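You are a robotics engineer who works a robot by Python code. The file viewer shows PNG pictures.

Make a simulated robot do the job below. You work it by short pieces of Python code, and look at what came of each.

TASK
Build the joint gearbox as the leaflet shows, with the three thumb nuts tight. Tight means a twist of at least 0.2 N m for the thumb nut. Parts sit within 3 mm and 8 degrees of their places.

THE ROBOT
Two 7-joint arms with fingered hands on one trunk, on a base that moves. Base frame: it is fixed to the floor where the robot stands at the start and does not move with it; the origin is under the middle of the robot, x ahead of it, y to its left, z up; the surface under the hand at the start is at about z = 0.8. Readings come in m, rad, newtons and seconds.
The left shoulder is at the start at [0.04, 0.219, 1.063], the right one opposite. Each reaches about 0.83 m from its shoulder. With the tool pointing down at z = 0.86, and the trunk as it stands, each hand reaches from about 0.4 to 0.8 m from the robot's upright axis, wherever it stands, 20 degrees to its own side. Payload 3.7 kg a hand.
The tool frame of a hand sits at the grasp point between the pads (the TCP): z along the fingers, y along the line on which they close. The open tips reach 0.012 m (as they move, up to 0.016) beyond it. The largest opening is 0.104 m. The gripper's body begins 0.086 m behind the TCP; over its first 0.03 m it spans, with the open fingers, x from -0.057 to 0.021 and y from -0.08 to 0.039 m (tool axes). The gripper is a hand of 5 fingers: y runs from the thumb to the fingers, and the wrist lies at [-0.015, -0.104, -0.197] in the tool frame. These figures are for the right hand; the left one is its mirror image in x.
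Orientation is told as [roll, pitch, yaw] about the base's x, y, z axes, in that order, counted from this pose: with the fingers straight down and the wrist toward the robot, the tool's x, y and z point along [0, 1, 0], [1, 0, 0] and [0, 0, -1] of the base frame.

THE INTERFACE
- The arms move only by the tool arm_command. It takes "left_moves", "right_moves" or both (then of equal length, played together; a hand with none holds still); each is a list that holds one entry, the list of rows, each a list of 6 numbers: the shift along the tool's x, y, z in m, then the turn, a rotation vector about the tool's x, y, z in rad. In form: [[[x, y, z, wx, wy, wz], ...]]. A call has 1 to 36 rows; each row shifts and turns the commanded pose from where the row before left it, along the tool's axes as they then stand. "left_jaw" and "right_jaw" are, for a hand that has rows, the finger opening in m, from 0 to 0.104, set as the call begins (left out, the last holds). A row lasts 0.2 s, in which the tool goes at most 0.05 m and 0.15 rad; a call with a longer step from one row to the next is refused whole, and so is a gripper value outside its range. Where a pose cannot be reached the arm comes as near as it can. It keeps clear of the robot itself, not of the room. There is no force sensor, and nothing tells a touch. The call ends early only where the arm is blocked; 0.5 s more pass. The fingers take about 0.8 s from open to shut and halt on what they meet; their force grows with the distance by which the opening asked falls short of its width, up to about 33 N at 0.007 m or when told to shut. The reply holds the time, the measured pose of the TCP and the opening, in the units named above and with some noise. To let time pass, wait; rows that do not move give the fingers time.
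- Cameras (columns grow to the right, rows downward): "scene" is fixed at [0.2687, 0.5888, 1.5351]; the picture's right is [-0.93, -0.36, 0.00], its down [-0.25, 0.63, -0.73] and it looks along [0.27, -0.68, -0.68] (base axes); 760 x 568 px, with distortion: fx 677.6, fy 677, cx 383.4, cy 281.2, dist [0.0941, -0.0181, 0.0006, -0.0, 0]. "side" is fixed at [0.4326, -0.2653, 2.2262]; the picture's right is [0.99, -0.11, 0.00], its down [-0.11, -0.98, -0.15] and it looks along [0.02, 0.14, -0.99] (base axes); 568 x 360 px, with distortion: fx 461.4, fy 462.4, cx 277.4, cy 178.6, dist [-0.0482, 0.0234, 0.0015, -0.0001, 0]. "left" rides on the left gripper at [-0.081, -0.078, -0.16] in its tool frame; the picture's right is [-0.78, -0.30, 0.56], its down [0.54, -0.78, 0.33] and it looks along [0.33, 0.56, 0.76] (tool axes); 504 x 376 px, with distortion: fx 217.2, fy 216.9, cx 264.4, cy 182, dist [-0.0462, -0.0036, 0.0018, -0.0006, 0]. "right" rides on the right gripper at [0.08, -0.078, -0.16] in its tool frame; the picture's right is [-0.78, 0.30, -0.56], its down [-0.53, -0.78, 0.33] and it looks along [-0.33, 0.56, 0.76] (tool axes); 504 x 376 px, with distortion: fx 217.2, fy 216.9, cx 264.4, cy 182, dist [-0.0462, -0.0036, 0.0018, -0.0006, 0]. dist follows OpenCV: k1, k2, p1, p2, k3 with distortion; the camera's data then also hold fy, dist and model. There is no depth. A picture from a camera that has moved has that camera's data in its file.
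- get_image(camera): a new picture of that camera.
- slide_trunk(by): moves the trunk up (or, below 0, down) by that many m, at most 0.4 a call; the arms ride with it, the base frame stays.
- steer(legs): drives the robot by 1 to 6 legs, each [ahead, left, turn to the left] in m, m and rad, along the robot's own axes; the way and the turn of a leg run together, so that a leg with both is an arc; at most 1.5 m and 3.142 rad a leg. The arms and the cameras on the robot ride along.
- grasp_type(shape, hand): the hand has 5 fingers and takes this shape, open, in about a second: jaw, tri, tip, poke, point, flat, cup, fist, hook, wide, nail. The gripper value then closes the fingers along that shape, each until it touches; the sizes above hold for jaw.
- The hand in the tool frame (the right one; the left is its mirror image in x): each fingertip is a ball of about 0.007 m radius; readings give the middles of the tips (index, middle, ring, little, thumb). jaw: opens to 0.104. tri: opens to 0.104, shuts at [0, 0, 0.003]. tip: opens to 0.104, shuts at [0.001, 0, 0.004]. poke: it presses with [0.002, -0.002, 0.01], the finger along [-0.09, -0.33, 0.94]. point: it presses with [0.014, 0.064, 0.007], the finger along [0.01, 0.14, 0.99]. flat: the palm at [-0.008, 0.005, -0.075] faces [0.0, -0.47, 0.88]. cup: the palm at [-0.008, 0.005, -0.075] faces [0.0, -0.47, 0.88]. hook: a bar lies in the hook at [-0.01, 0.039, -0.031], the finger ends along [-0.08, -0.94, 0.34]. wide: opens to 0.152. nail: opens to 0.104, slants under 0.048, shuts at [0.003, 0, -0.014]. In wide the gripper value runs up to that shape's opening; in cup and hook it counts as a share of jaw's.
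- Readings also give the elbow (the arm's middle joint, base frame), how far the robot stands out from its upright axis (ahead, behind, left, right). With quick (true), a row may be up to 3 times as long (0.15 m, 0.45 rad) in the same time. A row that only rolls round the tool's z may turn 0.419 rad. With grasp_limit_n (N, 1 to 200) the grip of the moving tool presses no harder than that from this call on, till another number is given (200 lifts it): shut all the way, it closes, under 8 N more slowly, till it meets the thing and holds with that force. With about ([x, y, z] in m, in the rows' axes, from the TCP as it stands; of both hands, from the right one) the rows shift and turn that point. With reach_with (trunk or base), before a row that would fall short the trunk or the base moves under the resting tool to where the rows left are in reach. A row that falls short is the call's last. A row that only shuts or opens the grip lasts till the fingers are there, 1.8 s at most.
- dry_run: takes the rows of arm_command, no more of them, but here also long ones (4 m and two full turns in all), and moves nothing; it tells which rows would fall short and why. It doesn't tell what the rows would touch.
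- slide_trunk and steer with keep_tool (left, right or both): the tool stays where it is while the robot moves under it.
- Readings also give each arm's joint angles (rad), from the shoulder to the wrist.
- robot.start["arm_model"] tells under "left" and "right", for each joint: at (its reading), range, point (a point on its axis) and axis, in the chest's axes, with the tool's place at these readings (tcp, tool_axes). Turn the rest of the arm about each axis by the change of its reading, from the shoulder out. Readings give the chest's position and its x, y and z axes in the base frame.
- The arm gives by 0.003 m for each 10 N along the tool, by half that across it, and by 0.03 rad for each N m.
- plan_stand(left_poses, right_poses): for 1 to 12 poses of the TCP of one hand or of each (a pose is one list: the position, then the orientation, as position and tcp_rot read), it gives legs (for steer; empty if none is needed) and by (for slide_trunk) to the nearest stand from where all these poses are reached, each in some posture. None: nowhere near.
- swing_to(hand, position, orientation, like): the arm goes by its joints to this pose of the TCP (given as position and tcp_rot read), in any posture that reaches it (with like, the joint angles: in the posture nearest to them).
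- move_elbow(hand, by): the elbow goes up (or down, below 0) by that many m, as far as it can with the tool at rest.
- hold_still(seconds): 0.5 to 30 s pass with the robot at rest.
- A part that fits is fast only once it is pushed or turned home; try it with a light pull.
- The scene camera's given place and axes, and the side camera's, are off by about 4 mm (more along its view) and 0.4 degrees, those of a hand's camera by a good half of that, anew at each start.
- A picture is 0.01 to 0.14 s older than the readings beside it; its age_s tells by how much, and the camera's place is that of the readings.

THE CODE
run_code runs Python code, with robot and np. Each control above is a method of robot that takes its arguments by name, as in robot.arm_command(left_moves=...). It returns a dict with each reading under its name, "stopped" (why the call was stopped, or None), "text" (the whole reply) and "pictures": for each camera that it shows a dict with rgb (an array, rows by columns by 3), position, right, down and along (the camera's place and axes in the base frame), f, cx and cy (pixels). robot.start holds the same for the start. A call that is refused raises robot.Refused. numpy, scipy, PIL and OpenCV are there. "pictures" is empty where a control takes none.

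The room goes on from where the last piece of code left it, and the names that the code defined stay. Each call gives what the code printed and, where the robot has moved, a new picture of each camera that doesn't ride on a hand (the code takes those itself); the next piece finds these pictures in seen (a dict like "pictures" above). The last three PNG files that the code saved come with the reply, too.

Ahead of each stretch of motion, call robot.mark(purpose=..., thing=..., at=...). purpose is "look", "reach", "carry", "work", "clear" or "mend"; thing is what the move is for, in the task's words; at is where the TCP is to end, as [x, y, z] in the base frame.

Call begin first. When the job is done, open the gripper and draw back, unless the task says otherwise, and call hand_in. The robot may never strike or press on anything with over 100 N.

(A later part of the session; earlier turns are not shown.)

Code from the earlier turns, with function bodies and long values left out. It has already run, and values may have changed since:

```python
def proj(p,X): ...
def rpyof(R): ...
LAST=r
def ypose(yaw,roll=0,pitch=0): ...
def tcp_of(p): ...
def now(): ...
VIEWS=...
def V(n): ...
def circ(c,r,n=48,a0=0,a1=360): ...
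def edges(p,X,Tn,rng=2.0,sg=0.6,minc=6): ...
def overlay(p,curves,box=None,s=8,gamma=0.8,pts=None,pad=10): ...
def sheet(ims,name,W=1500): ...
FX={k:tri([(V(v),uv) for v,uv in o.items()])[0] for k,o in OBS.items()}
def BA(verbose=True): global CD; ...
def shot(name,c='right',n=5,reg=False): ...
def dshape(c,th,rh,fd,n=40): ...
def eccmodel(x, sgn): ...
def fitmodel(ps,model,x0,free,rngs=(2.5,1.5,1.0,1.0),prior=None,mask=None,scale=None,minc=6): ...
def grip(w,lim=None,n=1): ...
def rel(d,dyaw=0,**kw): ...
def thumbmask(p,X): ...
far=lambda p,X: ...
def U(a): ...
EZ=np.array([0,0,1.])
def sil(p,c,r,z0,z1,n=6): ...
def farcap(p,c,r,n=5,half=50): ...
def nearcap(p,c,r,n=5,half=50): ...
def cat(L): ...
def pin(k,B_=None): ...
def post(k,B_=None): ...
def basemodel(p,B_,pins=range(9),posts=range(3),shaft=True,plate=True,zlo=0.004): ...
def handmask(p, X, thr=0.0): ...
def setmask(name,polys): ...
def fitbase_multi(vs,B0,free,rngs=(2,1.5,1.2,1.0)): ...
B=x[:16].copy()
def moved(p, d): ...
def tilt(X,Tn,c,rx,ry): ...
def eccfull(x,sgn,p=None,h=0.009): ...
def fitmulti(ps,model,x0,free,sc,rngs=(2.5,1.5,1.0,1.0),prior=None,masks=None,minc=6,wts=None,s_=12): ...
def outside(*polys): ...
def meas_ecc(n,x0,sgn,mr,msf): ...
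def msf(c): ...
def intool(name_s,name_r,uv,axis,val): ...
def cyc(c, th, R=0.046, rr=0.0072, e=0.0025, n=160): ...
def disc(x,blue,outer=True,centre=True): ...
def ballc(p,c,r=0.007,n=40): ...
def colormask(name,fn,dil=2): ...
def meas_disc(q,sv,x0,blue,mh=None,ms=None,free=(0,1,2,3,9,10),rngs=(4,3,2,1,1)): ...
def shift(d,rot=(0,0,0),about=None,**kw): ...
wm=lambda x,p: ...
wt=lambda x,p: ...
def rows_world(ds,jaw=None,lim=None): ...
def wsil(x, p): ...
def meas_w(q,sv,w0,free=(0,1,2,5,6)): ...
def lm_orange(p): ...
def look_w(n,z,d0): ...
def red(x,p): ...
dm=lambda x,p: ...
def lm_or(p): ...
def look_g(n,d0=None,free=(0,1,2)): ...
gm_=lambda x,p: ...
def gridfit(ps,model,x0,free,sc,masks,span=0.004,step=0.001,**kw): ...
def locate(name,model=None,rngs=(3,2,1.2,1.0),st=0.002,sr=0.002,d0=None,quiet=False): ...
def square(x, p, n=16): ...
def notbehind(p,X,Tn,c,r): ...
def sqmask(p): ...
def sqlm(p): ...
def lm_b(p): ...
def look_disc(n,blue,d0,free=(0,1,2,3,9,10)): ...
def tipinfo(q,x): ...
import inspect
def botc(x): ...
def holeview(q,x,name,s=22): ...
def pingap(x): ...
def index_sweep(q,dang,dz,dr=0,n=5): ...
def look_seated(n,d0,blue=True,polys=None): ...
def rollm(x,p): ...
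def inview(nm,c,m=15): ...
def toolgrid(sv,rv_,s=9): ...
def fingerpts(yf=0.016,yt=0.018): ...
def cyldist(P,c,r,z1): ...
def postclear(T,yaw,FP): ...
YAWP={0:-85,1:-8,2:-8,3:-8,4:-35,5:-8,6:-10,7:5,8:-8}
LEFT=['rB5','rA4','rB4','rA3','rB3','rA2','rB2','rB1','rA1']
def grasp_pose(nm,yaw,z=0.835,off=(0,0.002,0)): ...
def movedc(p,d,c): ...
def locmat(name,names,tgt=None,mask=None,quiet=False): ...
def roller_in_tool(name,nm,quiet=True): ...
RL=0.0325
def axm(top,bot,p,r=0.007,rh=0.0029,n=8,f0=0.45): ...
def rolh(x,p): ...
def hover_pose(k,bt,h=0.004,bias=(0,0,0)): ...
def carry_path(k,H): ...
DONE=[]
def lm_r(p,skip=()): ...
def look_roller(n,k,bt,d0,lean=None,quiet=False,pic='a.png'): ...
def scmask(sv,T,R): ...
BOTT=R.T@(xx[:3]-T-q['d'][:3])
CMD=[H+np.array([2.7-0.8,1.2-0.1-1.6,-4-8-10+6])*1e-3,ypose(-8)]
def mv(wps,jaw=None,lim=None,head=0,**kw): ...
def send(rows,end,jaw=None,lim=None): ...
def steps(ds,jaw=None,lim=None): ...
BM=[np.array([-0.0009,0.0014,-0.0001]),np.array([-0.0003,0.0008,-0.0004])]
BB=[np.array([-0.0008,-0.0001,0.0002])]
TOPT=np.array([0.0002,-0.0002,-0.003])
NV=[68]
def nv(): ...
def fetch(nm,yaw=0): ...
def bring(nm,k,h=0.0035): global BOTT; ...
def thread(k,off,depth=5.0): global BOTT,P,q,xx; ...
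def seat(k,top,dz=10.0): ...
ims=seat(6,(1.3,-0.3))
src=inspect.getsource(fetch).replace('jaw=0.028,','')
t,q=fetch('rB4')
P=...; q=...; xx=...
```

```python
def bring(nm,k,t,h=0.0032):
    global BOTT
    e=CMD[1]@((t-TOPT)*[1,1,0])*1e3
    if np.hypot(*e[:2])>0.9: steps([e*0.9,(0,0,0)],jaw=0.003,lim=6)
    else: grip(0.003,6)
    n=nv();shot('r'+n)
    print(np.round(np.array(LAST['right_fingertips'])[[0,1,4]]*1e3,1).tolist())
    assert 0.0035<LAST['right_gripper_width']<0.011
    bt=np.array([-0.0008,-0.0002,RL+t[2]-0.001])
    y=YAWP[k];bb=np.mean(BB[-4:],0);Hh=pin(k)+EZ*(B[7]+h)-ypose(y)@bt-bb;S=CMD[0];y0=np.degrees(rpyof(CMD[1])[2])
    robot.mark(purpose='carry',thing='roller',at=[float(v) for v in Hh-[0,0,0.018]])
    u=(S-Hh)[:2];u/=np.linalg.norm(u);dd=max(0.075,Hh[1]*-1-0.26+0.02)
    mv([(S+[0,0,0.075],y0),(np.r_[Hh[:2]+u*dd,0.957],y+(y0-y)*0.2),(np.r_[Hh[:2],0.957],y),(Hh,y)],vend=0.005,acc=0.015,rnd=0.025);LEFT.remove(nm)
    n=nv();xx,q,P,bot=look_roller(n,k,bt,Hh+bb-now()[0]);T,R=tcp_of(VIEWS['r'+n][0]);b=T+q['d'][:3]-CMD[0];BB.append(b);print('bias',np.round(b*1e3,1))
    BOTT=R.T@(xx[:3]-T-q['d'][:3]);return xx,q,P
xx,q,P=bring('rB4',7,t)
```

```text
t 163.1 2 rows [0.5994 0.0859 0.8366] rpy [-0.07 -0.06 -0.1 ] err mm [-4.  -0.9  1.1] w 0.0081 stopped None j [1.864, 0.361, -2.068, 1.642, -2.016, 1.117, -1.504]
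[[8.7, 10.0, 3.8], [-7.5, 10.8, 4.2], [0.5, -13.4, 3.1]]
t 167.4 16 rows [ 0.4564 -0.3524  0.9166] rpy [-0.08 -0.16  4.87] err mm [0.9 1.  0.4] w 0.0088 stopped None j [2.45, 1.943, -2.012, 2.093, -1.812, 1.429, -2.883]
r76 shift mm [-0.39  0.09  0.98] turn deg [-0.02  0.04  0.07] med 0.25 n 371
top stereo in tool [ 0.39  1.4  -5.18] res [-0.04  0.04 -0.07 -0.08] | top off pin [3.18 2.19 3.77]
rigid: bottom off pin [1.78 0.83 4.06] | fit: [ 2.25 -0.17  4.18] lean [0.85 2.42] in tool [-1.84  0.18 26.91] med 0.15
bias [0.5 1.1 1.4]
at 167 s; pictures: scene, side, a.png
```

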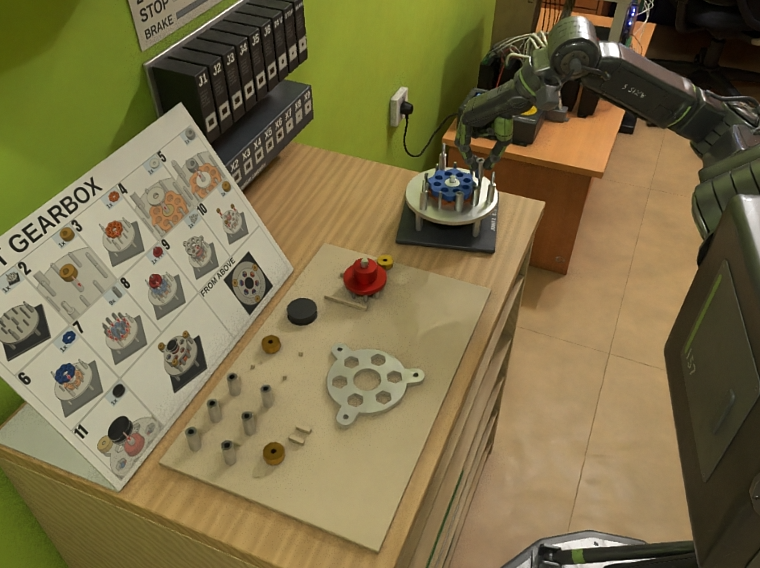

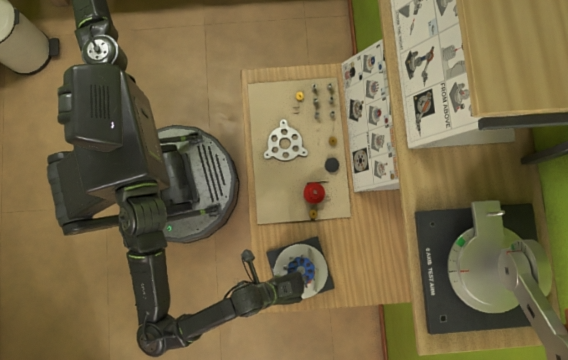

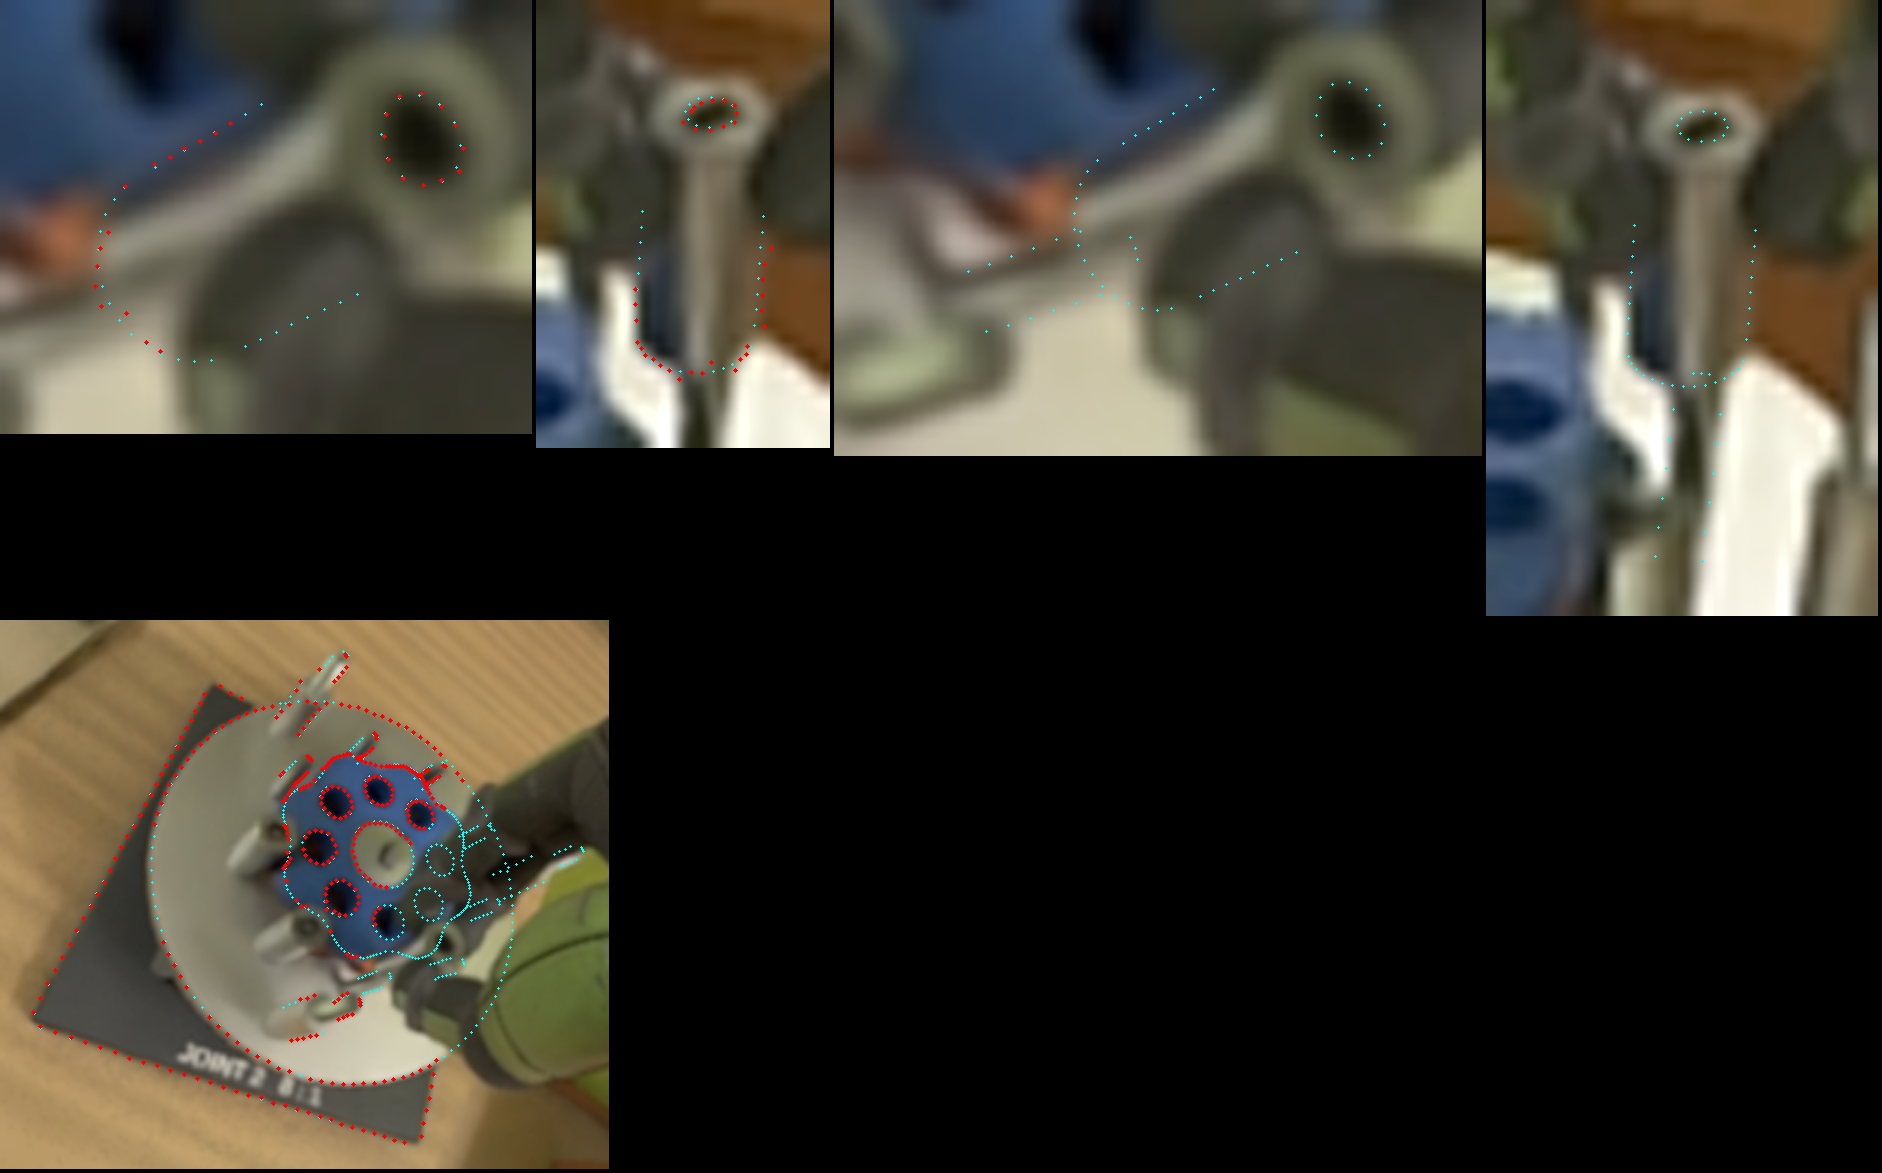

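```python
def centre(k,d):
    global xx,q,P,BOTT
    steps([d]);T,R=now();n=nv();xx,q,P,bot=look_roller(n,k,BOTT,CMD[0]+BB[-1]-T);T,R=tcp_of(VIEWS['r'+n][0]);b=T+q['d'][:3]-CMD[0];BB.append(b);print('bias',np.round(b*1e3,1));BOTT=R.T@(xx[:3]-T-q['d'][:3])
centre(7,(-1.9,0.2,-2.2))
```

```text
t 167.8 1 rows [ 0.4537 -0.3528  0.9159] rpy [ 0.   -0.13  4.91] err mm [0.1 0.4 1.9] w 0.0088 stopped None j [2.445, 1.955, -2.011, 2.101, -1.815, 1.429, -2.885]
r77 shift mm [-0.29  0.31 -0.95] turn deg [-0.02  0.06  0.03] med 0.27 n 375
top stereo in tool [ 0.11  1.81 -4.58] res [-0.01  0.01 -0.01 -0.01] | top off pin [0.97 1.74 0.49]
rigid: bottom off pin [-0.42 -0.33  1.5 ] | fit: [-0.24  0.34  1.09] lean [0.94 1.68] in tool [-1.18  0.42 27.32] med 0.18
bias [-0.2  0.7  0.9]
at 168 s; pictures: scene, side, a.png
```

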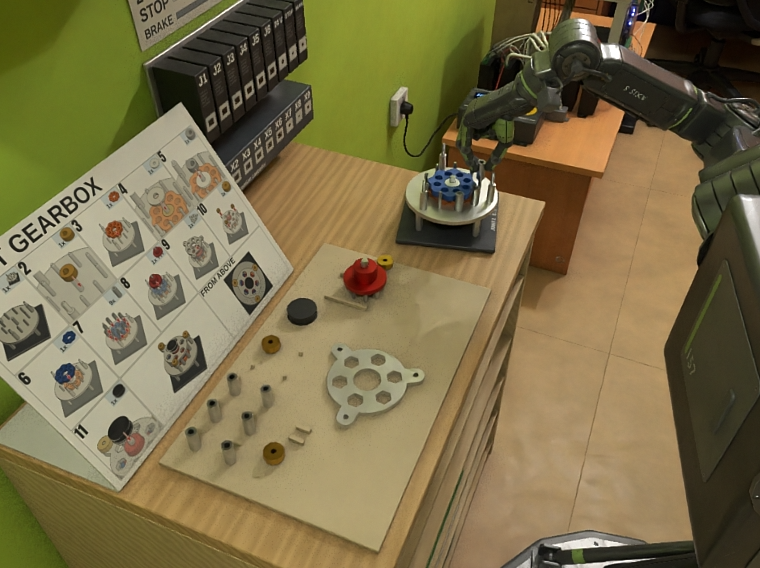

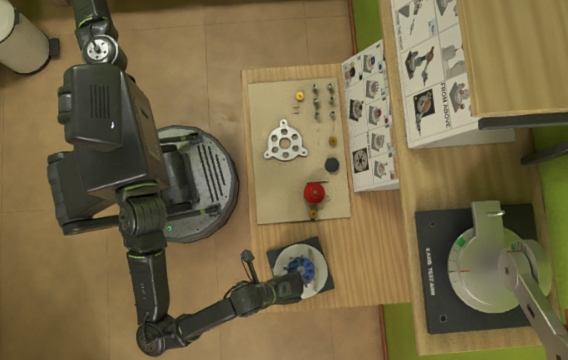

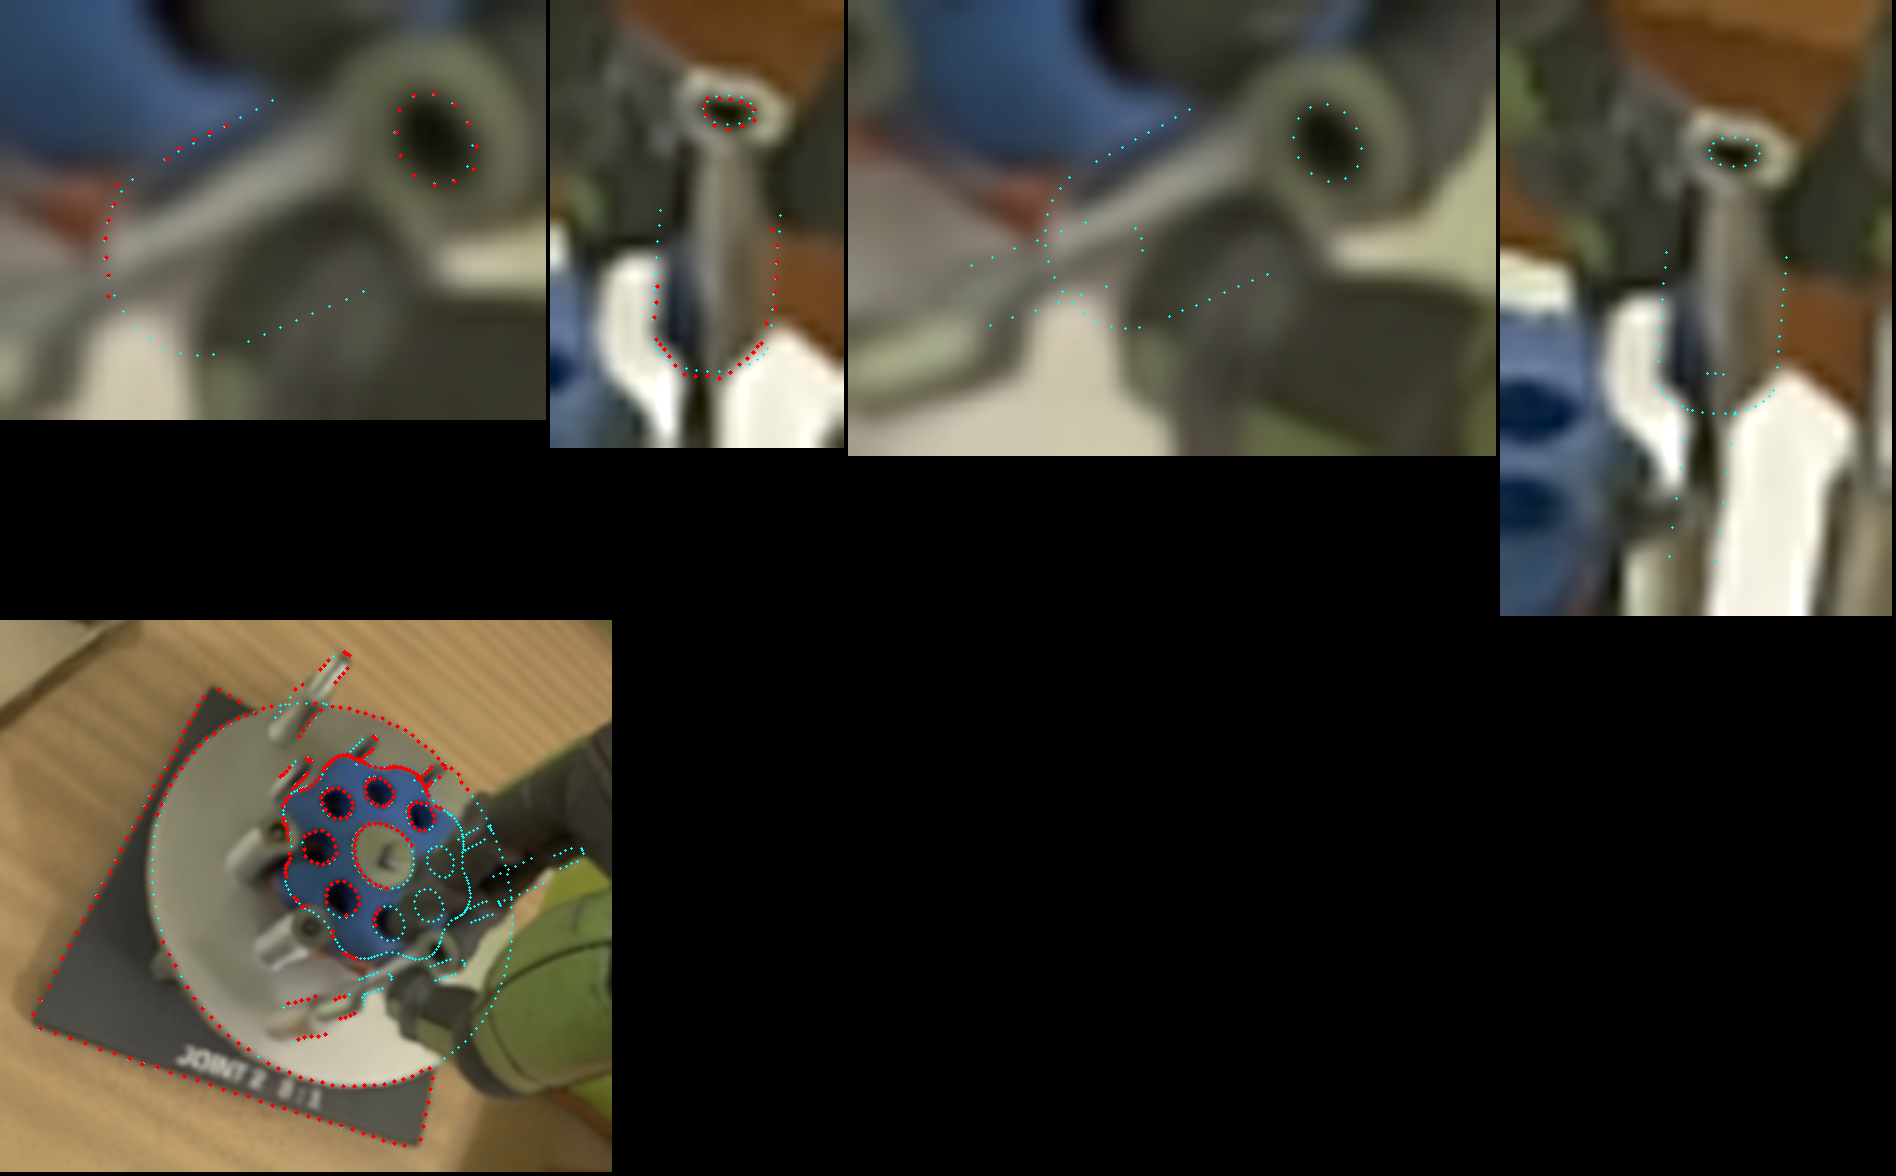

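```python
def engaged():
    T,R=tcp_of(VIEWS['r'+str(NV[0])][0]);bt=R.T@(xx[:3]-T-q['d'][:3]);o=(xx[:3]-P)*1e3
    ok=o[2]<-3 and abs(bt[2]-BOTT[2])<0.0013 and np.hypot(*o[:2])<1.6
    print('engaged',ok);return ok,(o[:2]+xx[3:]*1e3)
thread(7,(-0.1,0.1,1.1))
ok,top=engaged()
if ok: sheet(seat(7,top*0.8,8),'b.png')
```

```text
t 168.9 4 rows [ 0.4541 -0.3517  0.909 ] rpy [-0.1  -0.14  4.86] err mm [0.4 1.6 1.1] w 0.0088 stopped None j [2.435, 1.962, -2.021, 2.103, -1.826, 1.41, -2.885]
r78 shift mm [-0.16 -0.3   0.13] turn deg [0.01 0.03 0.05] med 0.24 n 356
top stereo in tool [ 0.3   1.69 -4.91] res [ 0.01 -0.01  0.02  0.02] | top off pin [ 1.35  2.45 -4.92]
rigid: bottom off pin [ 0.3   0.81 -4.66] | fit: [ 0.76 -0.88 -4.22] lean [0.4  3.48] in tool [-2.91  0.74 26.89] med 0.2
bias [0.2 1.3 1.3]
engaged True
t 170.0 4 rows [ 0.453  -0.3544  0.9023] rpy [-0.1  -0.12  4.92] err mm [0.2 1.  2.4] w 0.0088 stopped None j [2.423, 1.979, -2.026, 2.103, -1.833, 1.393, -2.901]
t 171.3 0 rows [ 0.453  -0.3546  0.9026] rpy [-0.12 -0.14  4.89] err mm None w 0.0225 stopped None j [2.423, 1.977, -2.026, 2.103, -1.833, 1.393, -2.899]
at 171 s; pictures: scene, side, a.png, b.png
```

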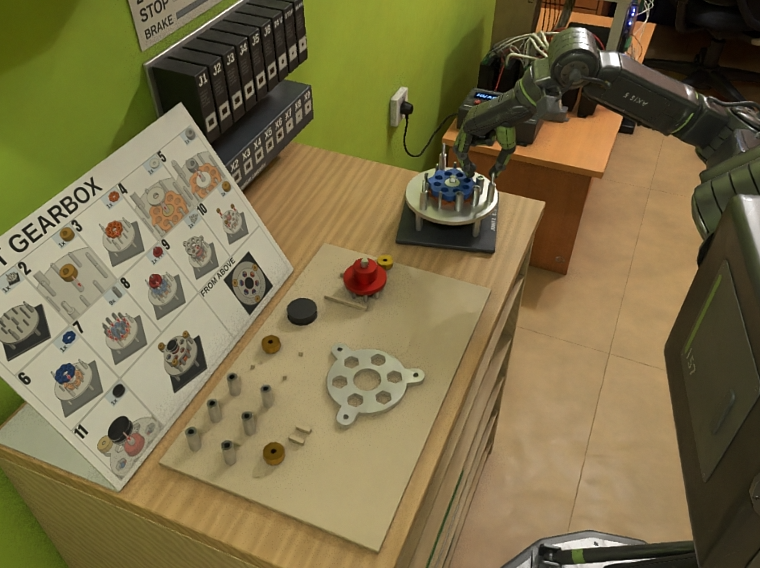

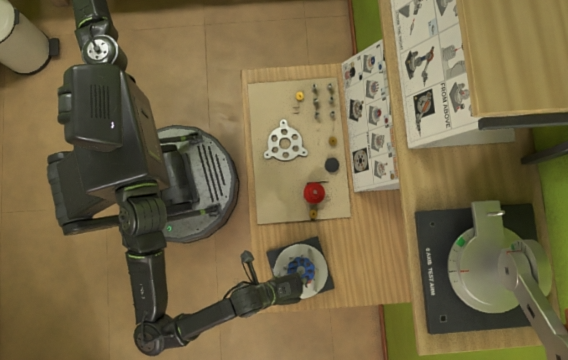

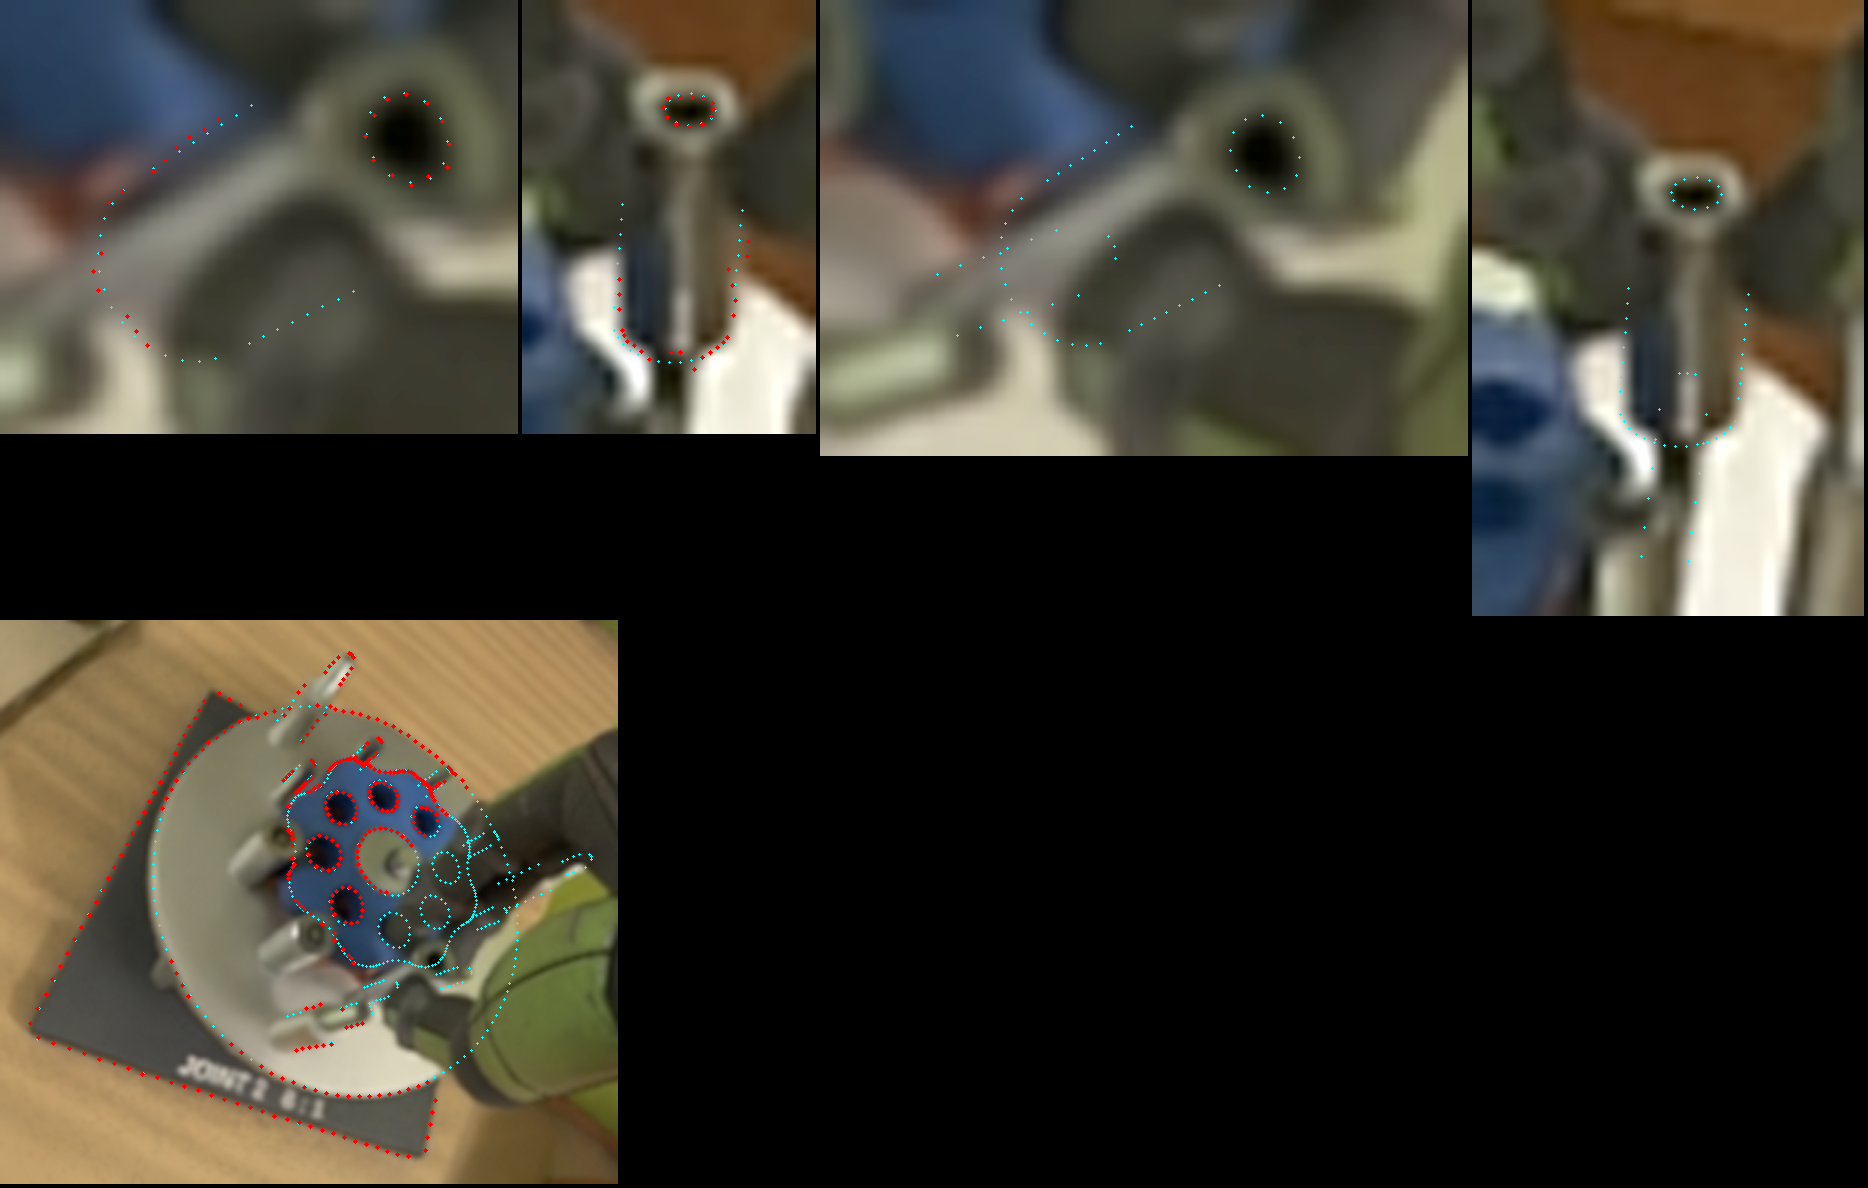

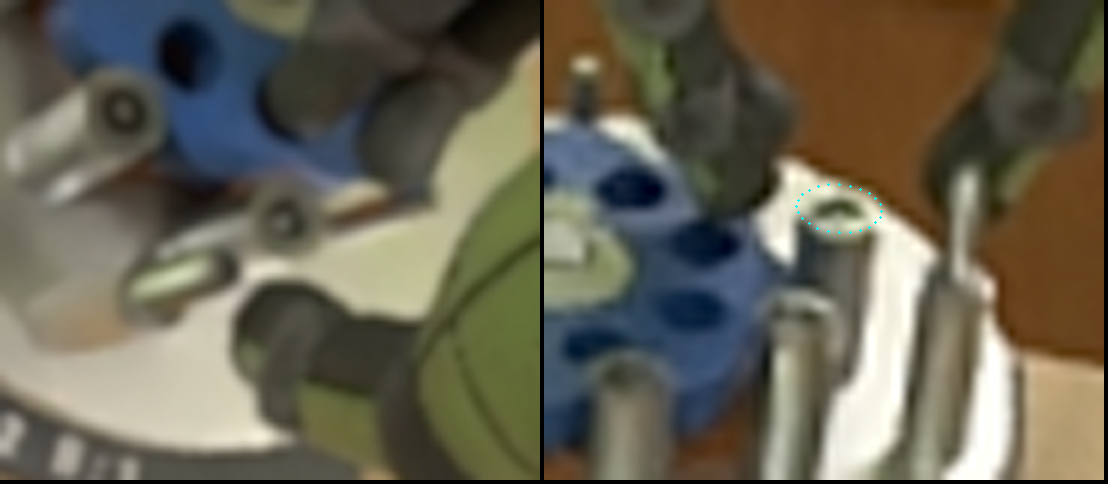

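```python
RL=0.032;MATLM=['nut1','cv1','cv2']
def fetch(nm,yaw=0):
    G=np.r_[FX[nm][:2],0.8381]-ypose(yaw)@TOPT-np.mean(BM[-3:],0)*[1,0.7,1]
    robot.mark(purpose='reach',thing='roller',at=[float(v) for v in G])
    y0=np.degrees(rpyof(CMD[1])[2]);S=CMD[0]
    mv([(np.r_[S[:2],0.952],y0),(np.r_[S[:2]+0.22*(G-S)[:2],0.950],y0+0.25*(yaw-y0)),(G+[0,0,0.06],yaw),(G,yaw)],vend=0.007,acc=0.016,rnd=0.026)
    n=nv();t,q=roller_in_tool('r'+n,nm);T,R=tcp_of(VIEWS['r'+n][0]);b=T+q['d'][:3]-CMD[0];BM.append(b);print('bias',np.round(b*1e3,1),'off',np.round((t-TOPT)*1e3,1))
    return t,q
TOPT=np.array([0.0,0.0004,-0.003])
t,q=fetch('rA3')
if np.abs(t-TOPT)[:2].max()<0.0025: xx,q,P=bring('rA3',8,t)
```

```text
t 175.9 17 rows [0.6526 0.1315 0.8357] rpy [-0.14 -0.01 -0.03] err mm [-0.9  0.5 -0.3] w 0.0226 stopped None j [1.803, 0.185, -2.051, 1.286, -1.897, 1.054, -1.691]
rA3 moved [ 0.5  0.  -0.1] top in tool [-0.9 -0.  -2.4] cam shift [0.8 1.7 0. ]
bias [-0.   2.1 -0.3] off [-0.9 -0.4  0.6]
t 177.4 2 rows [0.6534 0.1302 0.8356] rpy [-0.19  0.06  0.06] err mm [ 0.3 -0.1 -0.4] w 0.0092 stopped None j [1.805, 0.188, -2.053, 1.292, -1.899, 1.054, -1.689]
[[8.5, 8.1, 3.8], [-9.3, 9.7, 2.4], [0.2, -12.7, 1.8]]
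t 182.0 17 rows [ 0.4757 -0.376   0.919 ] rpy [-0.32 -0.07 -7.95] err mm [-0.3  1.4  1.7] w 0.0079 stopped None j [2.382, 1.874, -2.002, 2.04, -1.925, 1.414, -2.667]
r82 shift mm [-0.12 -0.37 -0.83] turn deg [-0.02 -0.04  0.09] med 0.24 n 503
top stereo in tool [-1.02  1.13 -2.71] res [ 0.07 -0.12  0.21  0.16] | top off pin [ 1.46 -0.03  2.43]
rigid: bottom off pin [0.2  0.19 3.11] | fit: [ 0.13 -2.49  2.96] lean [1.13 2.45] in tool [-3.46  0.1  28.76] med 0.17
bias [-0.4  1.   0.8]
at 182 s; pictures: scene, side, a.png
```

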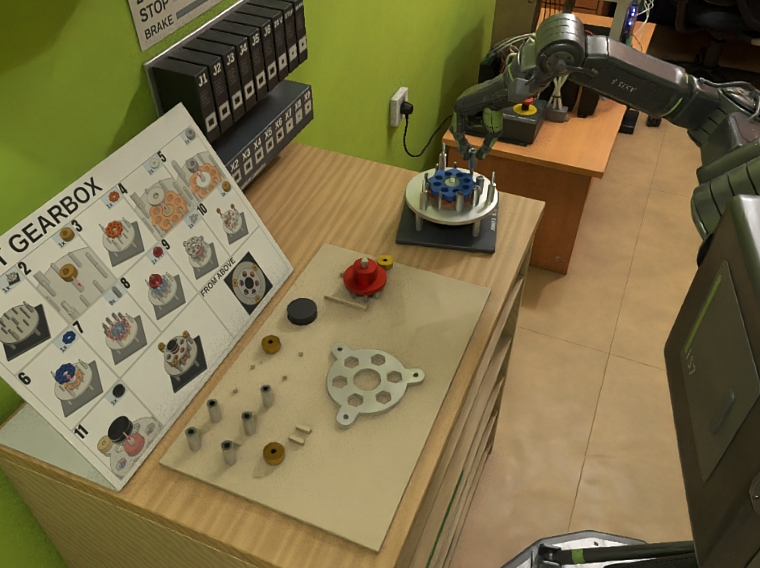

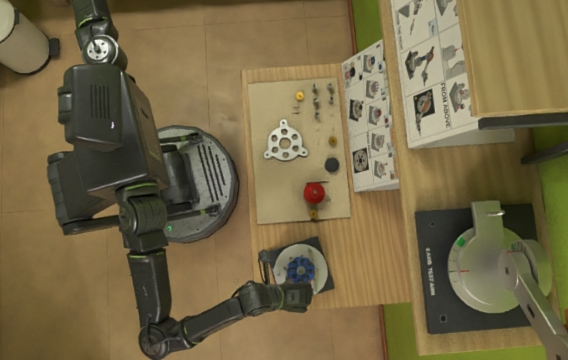

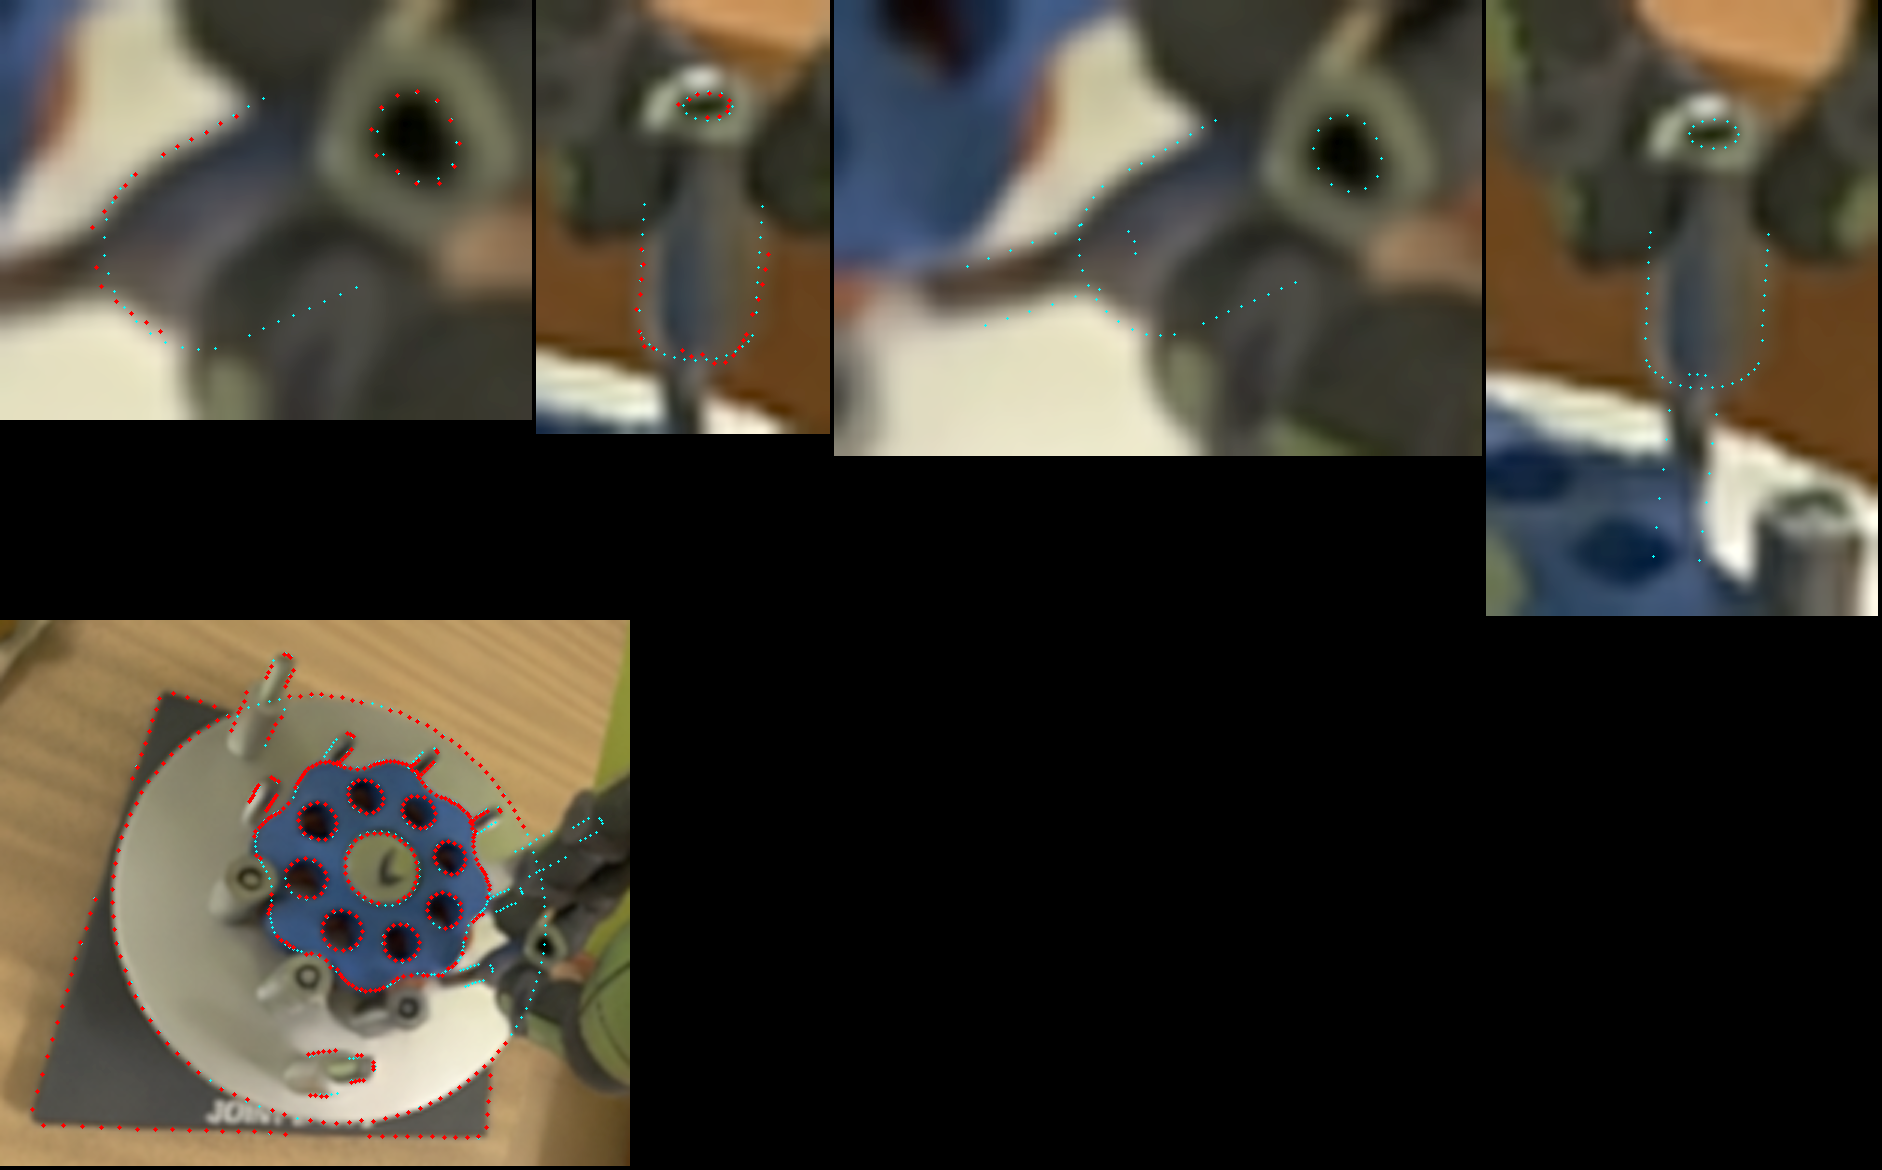

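```python
centre(8,(0.0,2.2,-1.0))
```

```text
t 182.7 1 rows [ 0.4764 -0.3744  0.9176] rpy [-0.27  0.04 -7.95] err mm [0.4 0.7 1.2] w 0.0083 stopped None j [2.377, 1.873, -2.005, 2.046, -1.929, 1.41, -2.658]
r83 shift mm [-0.35  0.   -0.63] turn deg [ 0.   -0.07  0.1 ] med 0.23 n 483
top stereo in tool [-1.    0.83 -2.87] res [-0.01  0.02 -0.04 -0.03] | top off pin [1.64 1.98 1.34]
rigid: bottom off pin [ 0.54 -0.5   1.73] | fit: [0.18 0.04 1.64] lean [1.45 1.83] in tool [-2.98 -0.33 28.85] med 0.17
bias [0.  0.7 0.6]
at 183 s; pictures: scene, side, a.png
```

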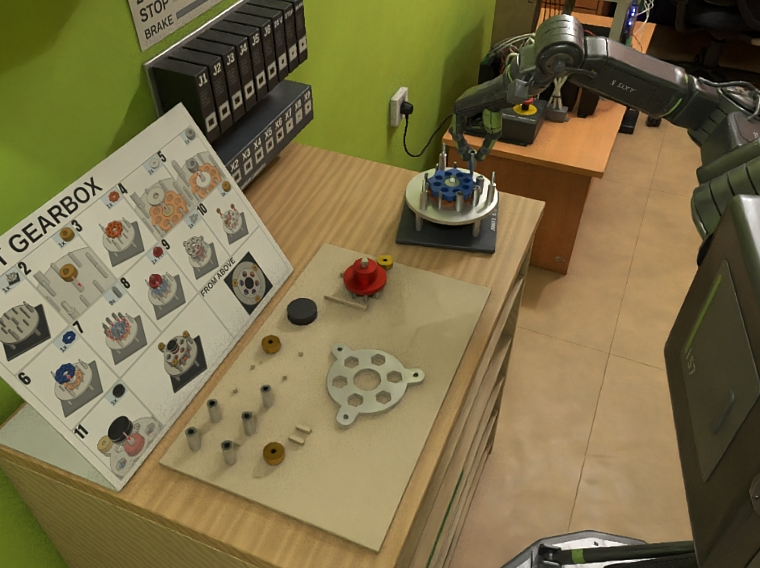

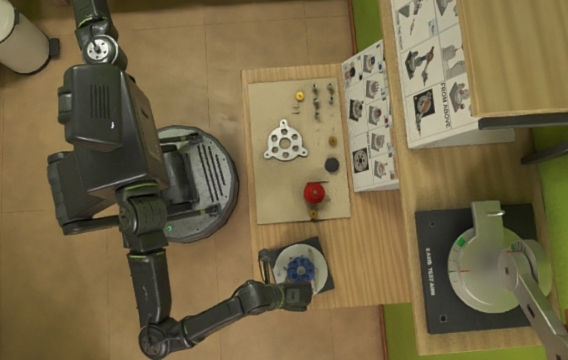

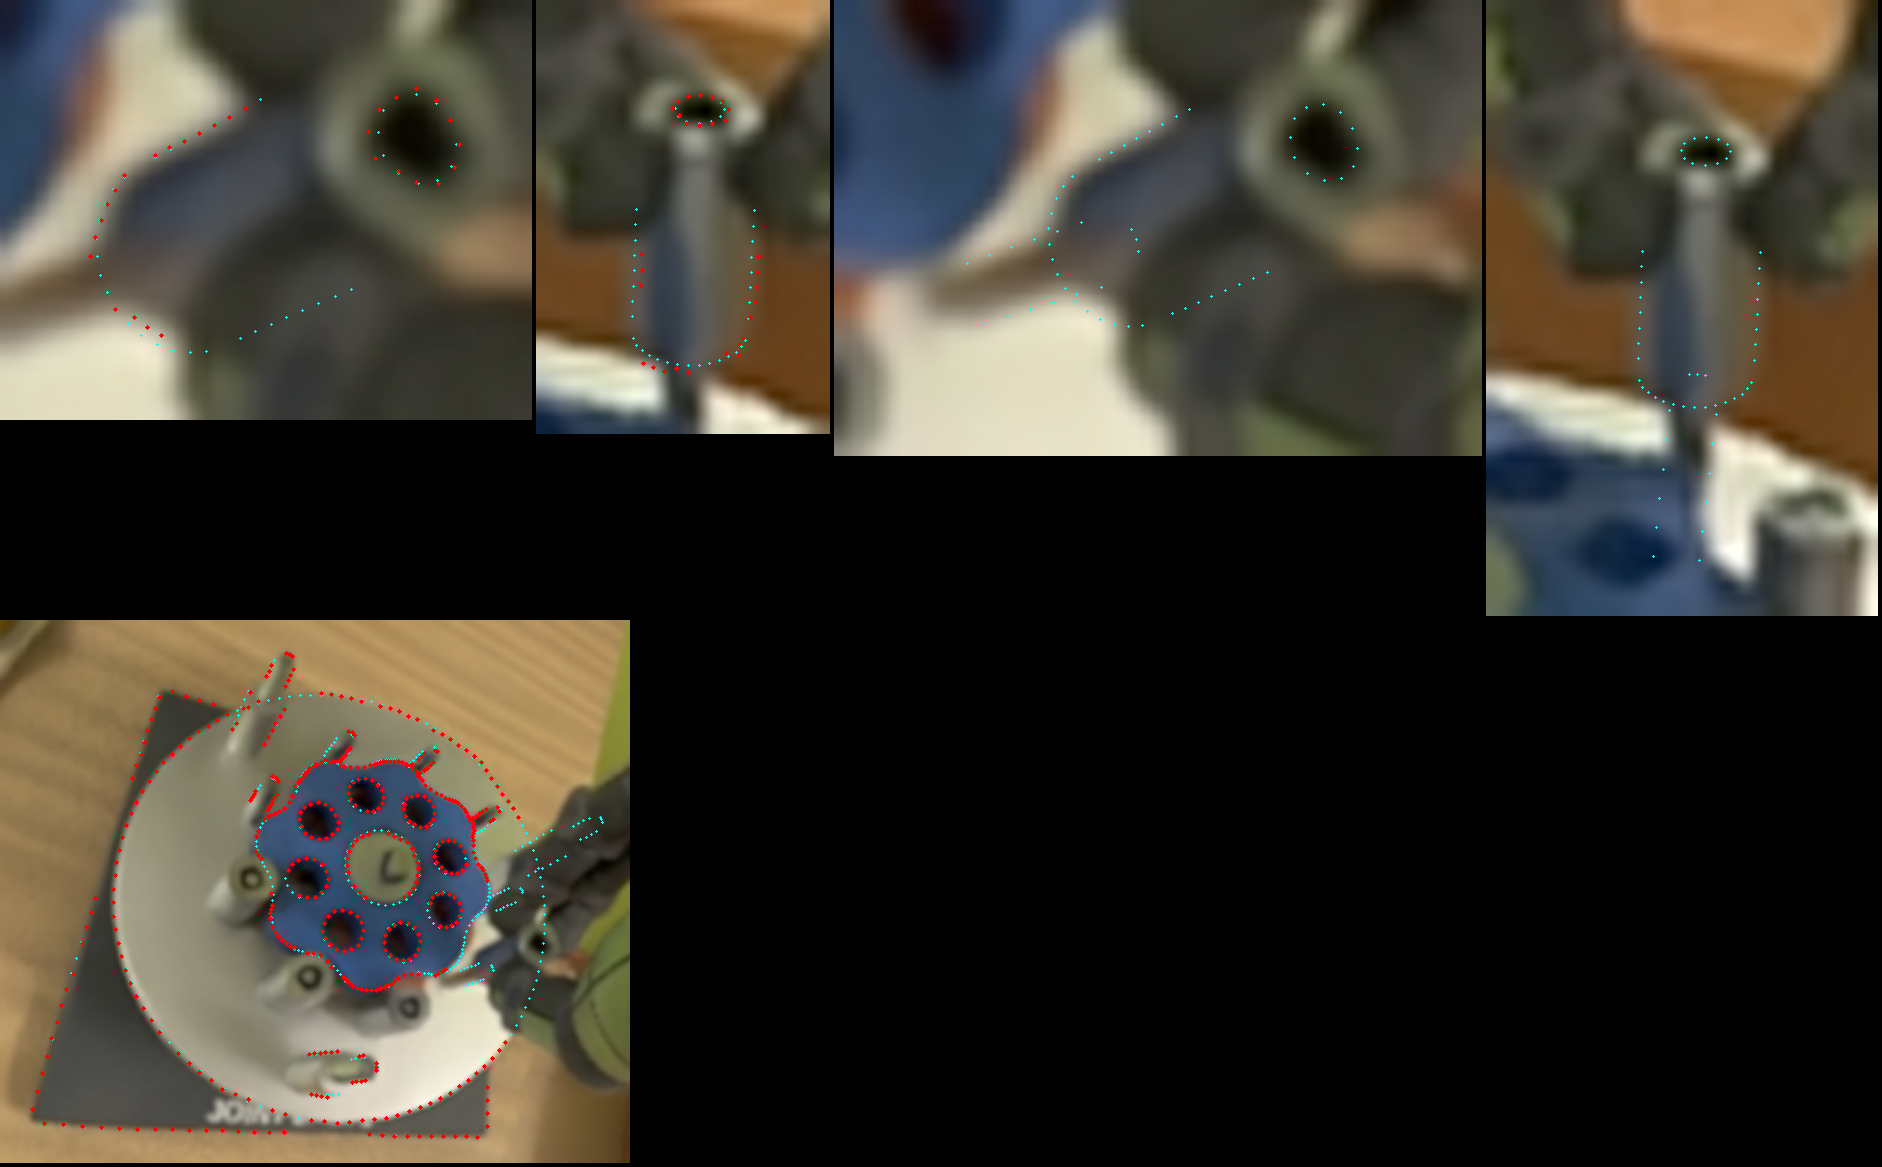

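```python
thread(8,(0.2,0.1,1.6))
ok,top=engaged()
if ok: sheet(seat(8,top*0.8,9),'b.png')
```

```text
t 184.1 4 rows [ 0.4751 -0.3754  0.9103] rpy [-0.32 -0.09 -7.83] err mm [-0.7 -0.1  0.5] w 0.0083 stopped None j [2.423, 1.895, -2.056, 2.053, -1.951, 1.408, -2.665]
r84 shift mm [-0.09  0.68  0.78] turn deg [ 0.03 -0.02  0.04] med 0.24 n 488
top stereo in tool [-1.32  1.26 -2.66] res [ 0. -0.  0.  0.] | top off pin [ 1.04  1.32 -4.77]
rigid: bottom off pin [-0.74 -0.29 -4.27] | fit: [-1.4   0.23 -2.7 ] lean [1.48 2.2 ] in tool [-2.56 -1.06 27.27] med 0.23
bias [-0.8  0.5  1.3]
engaged False
at 184 s; pictures: scene, side, a.png
```

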